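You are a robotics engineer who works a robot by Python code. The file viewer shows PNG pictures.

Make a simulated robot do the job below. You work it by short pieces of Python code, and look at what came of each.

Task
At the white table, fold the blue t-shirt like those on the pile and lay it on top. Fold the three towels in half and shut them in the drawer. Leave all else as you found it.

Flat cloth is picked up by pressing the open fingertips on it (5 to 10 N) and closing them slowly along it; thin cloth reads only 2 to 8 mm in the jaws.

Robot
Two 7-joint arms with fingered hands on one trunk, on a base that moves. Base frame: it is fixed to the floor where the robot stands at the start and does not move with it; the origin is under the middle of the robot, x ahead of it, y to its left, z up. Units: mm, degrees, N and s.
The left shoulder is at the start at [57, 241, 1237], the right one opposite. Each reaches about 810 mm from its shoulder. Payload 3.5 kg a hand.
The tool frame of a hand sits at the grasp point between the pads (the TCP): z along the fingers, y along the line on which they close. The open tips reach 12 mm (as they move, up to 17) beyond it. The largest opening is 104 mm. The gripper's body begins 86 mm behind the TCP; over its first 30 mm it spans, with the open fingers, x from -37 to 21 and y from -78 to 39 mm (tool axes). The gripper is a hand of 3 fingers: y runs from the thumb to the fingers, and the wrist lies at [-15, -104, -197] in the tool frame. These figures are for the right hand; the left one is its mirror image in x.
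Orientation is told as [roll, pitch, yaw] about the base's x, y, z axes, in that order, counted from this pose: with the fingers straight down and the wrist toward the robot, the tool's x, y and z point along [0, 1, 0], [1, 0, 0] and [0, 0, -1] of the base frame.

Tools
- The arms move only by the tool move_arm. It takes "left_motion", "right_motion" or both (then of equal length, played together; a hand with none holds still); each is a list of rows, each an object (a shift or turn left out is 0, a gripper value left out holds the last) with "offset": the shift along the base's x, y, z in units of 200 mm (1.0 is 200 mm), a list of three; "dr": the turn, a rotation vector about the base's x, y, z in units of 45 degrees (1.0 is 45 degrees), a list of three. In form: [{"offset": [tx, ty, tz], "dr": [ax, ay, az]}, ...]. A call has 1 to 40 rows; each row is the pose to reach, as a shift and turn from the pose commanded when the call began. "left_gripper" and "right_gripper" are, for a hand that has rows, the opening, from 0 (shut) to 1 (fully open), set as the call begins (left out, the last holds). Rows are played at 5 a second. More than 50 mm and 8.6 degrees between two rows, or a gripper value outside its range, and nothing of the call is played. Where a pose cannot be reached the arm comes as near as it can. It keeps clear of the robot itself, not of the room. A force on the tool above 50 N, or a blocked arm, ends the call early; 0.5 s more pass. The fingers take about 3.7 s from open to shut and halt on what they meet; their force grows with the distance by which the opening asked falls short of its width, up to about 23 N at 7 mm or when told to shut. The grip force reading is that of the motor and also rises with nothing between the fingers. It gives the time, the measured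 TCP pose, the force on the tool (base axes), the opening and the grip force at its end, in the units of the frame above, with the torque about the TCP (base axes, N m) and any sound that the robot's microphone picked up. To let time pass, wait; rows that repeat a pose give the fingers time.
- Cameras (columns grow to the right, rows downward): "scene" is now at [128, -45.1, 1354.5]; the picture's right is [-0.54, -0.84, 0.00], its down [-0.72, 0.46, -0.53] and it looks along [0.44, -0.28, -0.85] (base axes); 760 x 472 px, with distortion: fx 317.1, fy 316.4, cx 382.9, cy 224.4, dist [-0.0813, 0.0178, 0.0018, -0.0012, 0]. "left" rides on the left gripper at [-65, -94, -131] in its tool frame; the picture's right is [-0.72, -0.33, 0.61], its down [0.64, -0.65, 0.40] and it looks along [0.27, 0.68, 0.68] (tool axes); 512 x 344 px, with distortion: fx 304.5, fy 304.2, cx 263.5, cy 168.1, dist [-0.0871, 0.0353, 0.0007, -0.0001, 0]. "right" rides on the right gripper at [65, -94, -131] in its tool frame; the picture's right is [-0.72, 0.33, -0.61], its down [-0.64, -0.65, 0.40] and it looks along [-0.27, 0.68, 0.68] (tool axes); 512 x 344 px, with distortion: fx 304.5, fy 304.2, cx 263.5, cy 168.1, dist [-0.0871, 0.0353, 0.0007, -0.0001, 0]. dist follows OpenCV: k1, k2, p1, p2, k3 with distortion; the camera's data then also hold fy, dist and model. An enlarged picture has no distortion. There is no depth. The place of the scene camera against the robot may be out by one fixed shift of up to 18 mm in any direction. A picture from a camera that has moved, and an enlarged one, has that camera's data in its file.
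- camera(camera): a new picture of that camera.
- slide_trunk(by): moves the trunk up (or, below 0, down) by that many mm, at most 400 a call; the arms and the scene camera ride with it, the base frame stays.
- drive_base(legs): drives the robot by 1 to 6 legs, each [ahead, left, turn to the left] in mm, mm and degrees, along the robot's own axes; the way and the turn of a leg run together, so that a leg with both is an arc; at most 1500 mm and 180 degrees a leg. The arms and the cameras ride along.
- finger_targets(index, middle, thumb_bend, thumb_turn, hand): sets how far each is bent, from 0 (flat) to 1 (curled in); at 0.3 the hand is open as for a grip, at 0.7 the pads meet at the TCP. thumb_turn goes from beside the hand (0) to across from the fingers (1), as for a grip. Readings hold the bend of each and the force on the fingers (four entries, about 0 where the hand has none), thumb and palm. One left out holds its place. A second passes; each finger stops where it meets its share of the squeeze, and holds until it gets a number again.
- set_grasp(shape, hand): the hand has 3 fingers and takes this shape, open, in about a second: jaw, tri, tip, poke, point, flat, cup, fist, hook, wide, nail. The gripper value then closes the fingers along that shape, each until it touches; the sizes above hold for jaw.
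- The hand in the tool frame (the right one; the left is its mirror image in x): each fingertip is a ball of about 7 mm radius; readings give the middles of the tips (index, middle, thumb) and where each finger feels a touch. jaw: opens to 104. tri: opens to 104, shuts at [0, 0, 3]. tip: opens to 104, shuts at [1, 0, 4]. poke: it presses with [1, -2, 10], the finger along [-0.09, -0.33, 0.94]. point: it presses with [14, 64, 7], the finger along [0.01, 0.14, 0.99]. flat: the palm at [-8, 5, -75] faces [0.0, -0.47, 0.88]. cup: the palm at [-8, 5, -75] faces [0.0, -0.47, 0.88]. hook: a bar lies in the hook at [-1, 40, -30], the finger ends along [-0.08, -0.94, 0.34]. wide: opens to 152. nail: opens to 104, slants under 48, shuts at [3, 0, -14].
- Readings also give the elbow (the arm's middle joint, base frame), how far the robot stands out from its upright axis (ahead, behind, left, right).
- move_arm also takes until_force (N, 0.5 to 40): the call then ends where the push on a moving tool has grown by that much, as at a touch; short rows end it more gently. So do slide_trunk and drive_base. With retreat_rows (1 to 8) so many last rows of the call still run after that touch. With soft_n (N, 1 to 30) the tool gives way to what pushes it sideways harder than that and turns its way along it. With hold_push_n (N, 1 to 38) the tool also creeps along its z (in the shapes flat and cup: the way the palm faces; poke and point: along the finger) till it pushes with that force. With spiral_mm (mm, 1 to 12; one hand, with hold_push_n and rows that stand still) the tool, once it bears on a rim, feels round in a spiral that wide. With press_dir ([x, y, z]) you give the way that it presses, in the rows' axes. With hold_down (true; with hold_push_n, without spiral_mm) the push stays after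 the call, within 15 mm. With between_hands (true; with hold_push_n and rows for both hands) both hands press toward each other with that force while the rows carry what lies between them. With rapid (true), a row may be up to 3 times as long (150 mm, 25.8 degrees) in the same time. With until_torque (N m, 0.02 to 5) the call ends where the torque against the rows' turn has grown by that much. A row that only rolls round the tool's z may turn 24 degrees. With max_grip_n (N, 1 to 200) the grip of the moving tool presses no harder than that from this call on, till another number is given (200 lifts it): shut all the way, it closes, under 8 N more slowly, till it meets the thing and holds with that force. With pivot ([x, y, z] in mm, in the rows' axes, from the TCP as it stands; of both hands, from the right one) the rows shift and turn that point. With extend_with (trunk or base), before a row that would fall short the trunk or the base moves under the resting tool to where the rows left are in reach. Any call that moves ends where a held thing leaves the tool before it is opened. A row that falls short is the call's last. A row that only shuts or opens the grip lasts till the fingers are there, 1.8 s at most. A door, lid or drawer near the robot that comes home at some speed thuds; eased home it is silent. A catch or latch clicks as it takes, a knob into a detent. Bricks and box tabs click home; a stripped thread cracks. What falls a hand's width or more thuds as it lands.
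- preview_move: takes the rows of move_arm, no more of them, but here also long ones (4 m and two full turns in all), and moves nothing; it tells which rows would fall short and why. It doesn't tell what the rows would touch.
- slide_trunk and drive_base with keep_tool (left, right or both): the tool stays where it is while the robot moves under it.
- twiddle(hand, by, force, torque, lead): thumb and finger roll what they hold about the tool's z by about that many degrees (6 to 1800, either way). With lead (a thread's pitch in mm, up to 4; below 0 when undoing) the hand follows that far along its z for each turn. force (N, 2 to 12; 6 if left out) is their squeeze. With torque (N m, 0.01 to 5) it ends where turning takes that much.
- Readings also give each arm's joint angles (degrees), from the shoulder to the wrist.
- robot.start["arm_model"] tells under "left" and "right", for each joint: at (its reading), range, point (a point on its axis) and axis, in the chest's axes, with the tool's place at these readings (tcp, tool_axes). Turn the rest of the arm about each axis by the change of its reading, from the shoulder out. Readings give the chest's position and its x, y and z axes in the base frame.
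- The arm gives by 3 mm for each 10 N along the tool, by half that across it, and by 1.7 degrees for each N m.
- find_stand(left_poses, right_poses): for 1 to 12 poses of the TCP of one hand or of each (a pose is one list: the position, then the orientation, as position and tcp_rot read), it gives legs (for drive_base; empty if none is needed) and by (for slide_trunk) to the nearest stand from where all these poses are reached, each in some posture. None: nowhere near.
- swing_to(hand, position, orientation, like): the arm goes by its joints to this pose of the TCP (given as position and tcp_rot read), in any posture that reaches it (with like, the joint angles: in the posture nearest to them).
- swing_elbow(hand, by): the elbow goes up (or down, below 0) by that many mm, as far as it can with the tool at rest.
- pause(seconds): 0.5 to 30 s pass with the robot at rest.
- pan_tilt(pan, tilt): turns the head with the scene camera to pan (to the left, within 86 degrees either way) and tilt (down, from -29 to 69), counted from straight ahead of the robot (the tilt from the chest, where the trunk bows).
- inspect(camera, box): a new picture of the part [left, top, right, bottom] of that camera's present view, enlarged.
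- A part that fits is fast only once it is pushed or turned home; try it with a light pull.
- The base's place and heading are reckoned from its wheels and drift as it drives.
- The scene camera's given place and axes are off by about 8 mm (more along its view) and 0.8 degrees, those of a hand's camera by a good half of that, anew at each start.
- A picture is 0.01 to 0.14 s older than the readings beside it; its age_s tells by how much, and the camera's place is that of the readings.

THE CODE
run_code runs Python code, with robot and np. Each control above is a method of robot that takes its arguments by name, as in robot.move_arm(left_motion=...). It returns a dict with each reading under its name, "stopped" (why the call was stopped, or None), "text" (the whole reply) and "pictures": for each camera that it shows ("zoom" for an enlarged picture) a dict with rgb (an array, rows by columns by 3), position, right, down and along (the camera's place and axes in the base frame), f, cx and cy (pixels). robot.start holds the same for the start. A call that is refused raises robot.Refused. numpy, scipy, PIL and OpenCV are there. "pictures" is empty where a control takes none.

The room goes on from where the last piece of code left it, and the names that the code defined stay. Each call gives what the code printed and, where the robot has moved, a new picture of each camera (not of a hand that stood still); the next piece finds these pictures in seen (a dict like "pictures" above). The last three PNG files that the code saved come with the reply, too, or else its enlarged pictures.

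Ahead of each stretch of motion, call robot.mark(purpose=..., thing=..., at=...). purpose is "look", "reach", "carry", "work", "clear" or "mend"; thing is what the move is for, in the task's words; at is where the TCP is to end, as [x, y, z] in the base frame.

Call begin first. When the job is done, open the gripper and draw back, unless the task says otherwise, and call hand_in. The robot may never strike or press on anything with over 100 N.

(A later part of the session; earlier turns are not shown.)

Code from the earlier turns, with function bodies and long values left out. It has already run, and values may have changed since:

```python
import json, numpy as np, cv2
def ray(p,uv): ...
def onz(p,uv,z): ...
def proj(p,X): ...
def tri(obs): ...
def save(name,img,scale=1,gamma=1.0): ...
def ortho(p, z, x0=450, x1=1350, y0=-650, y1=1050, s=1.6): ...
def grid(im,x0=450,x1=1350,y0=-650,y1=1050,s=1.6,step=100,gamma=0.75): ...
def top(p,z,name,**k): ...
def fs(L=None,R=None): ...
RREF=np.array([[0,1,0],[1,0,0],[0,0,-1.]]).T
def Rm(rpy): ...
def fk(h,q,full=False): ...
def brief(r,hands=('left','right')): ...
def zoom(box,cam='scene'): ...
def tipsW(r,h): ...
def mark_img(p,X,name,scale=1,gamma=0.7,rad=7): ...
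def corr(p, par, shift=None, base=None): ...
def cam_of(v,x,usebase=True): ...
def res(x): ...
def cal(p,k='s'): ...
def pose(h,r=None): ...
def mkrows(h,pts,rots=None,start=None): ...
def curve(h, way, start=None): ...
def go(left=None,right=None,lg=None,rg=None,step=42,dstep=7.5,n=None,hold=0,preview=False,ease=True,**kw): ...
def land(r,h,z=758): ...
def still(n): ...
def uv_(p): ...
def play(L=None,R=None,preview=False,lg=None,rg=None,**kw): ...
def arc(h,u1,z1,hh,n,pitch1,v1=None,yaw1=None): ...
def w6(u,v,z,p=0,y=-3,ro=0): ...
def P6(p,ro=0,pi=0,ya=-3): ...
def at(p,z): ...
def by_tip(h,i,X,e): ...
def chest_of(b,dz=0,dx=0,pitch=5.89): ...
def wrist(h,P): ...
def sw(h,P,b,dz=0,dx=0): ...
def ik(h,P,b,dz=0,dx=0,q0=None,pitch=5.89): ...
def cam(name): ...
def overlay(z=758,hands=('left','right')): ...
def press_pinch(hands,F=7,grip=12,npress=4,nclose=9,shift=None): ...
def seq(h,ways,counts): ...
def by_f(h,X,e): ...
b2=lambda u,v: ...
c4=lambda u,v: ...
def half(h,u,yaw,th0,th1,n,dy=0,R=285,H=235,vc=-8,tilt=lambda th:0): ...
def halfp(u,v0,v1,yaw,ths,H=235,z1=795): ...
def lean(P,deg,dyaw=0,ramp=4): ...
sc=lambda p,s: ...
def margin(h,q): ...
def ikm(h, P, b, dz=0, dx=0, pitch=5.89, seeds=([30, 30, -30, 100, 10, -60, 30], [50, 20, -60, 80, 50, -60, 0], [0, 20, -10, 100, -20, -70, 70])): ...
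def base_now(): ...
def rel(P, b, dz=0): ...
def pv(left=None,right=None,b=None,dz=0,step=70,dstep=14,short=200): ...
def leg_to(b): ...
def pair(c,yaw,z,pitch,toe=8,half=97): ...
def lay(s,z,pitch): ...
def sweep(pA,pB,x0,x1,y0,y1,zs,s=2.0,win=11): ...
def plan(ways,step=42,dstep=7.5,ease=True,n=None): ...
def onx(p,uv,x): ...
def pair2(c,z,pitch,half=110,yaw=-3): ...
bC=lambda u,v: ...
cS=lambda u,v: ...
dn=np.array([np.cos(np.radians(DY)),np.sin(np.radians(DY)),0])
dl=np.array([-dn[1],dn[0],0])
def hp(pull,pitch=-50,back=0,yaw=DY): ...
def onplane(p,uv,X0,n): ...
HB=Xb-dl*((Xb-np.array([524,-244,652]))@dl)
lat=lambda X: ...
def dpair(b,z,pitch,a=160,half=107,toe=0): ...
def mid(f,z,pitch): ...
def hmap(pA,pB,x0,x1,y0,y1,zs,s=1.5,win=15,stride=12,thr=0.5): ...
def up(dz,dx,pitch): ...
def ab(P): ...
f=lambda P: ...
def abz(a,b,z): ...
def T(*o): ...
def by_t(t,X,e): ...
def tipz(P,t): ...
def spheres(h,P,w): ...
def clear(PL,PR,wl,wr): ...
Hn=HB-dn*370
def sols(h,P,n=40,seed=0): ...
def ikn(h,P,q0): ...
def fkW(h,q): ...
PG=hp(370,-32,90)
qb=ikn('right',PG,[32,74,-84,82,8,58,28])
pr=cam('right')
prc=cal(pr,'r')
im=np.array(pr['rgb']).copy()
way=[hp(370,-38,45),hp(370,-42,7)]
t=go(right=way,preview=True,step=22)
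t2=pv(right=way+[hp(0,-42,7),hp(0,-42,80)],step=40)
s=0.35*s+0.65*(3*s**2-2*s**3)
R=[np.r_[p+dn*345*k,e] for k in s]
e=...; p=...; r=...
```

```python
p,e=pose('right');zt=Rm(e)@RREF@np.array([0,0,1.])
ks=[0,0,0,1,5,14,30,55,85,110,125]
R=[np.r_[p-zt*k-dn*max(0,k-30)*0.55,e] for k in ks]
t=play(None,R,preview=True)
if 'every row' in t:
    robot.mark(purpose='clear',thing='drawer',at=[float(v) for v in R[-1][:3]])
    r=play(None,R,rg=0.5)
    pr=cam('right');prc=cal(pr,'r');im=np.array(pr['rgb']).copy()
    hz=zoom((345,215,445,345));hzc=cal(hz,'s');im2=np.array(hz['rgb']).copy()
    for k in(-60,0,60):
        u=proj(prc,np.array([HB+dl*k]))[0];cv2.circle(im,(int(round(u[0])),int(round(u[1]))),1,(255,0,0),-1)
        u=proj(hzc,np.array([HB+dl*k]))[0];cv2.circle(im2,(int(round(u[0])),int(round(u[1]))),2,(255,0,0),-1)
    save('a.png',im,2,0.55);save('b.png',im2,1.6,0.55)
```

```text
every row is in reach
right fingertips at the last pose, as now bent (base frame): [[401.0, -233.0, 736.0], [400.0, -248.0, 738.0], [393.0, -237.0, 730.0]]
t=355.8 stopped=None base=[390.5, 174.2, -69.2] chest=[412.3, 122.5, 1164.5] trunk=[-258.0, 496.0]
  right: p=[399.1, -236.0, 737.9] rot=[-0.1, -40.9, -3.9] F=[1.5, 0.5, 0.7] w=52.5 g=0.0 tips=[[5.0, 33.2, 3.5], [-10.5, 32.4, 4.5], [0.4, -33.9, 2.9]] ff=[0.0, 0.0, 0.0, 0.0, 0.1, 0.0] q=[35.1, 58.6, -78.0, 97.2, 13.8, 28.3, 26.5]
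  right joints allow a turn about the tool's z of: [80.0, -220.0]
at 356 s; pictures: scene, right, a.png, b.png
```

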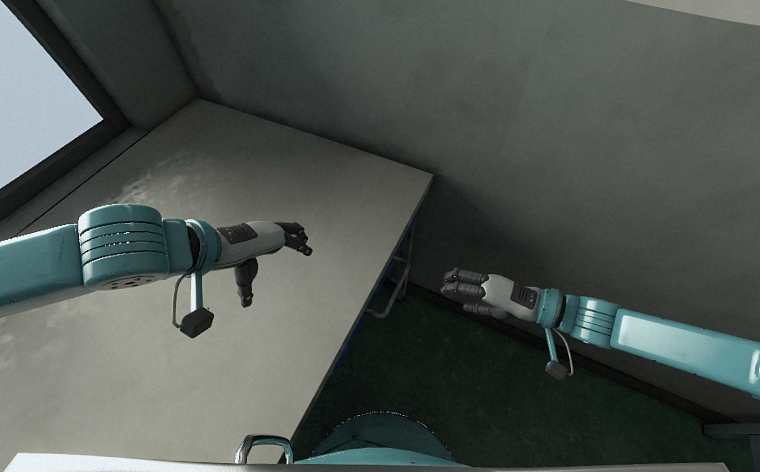

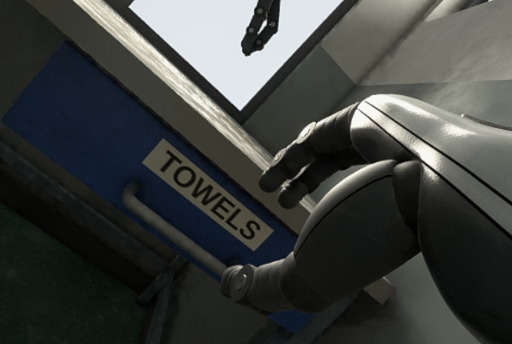

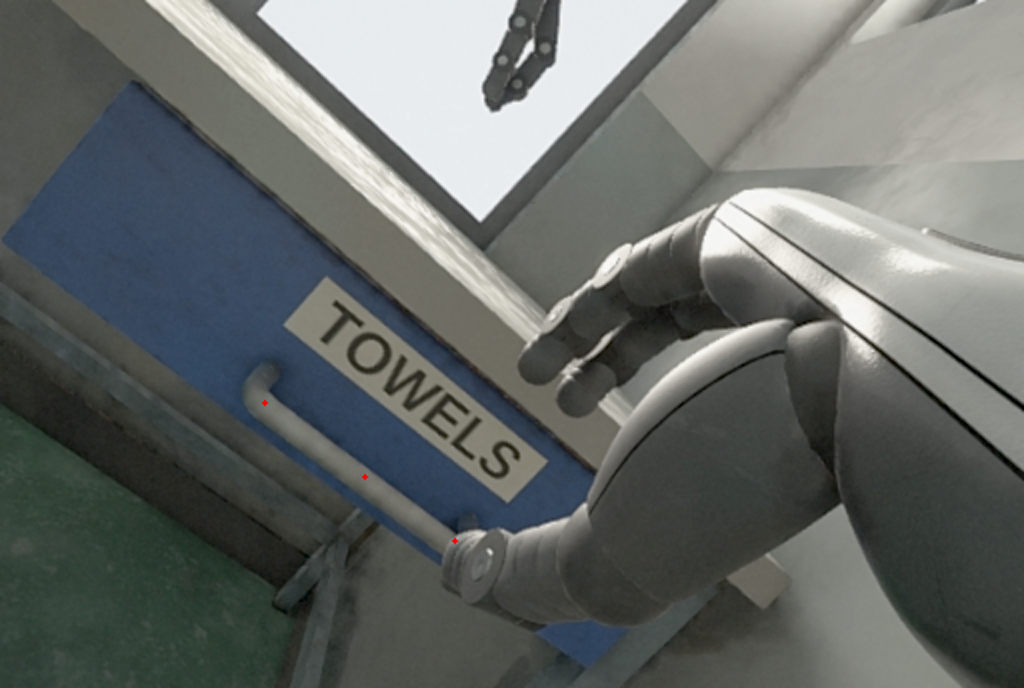

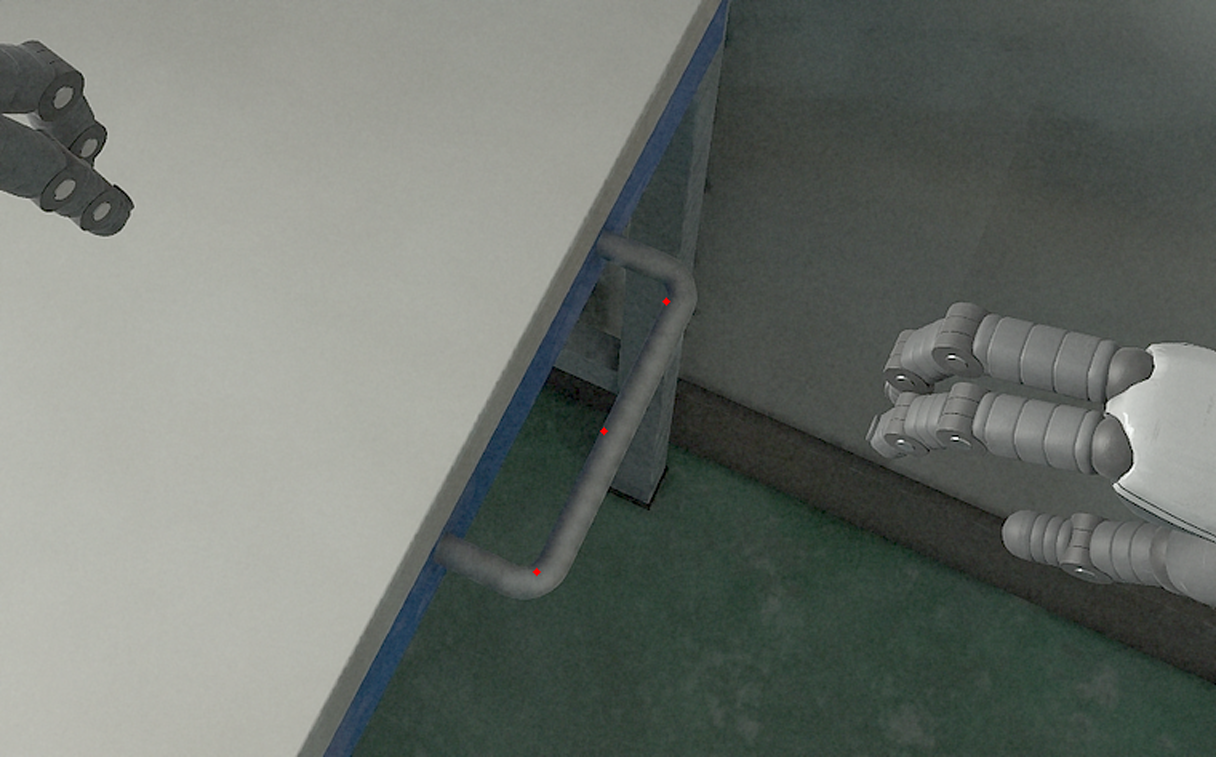

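Request:
hand_in()

```text
Handed in.
```

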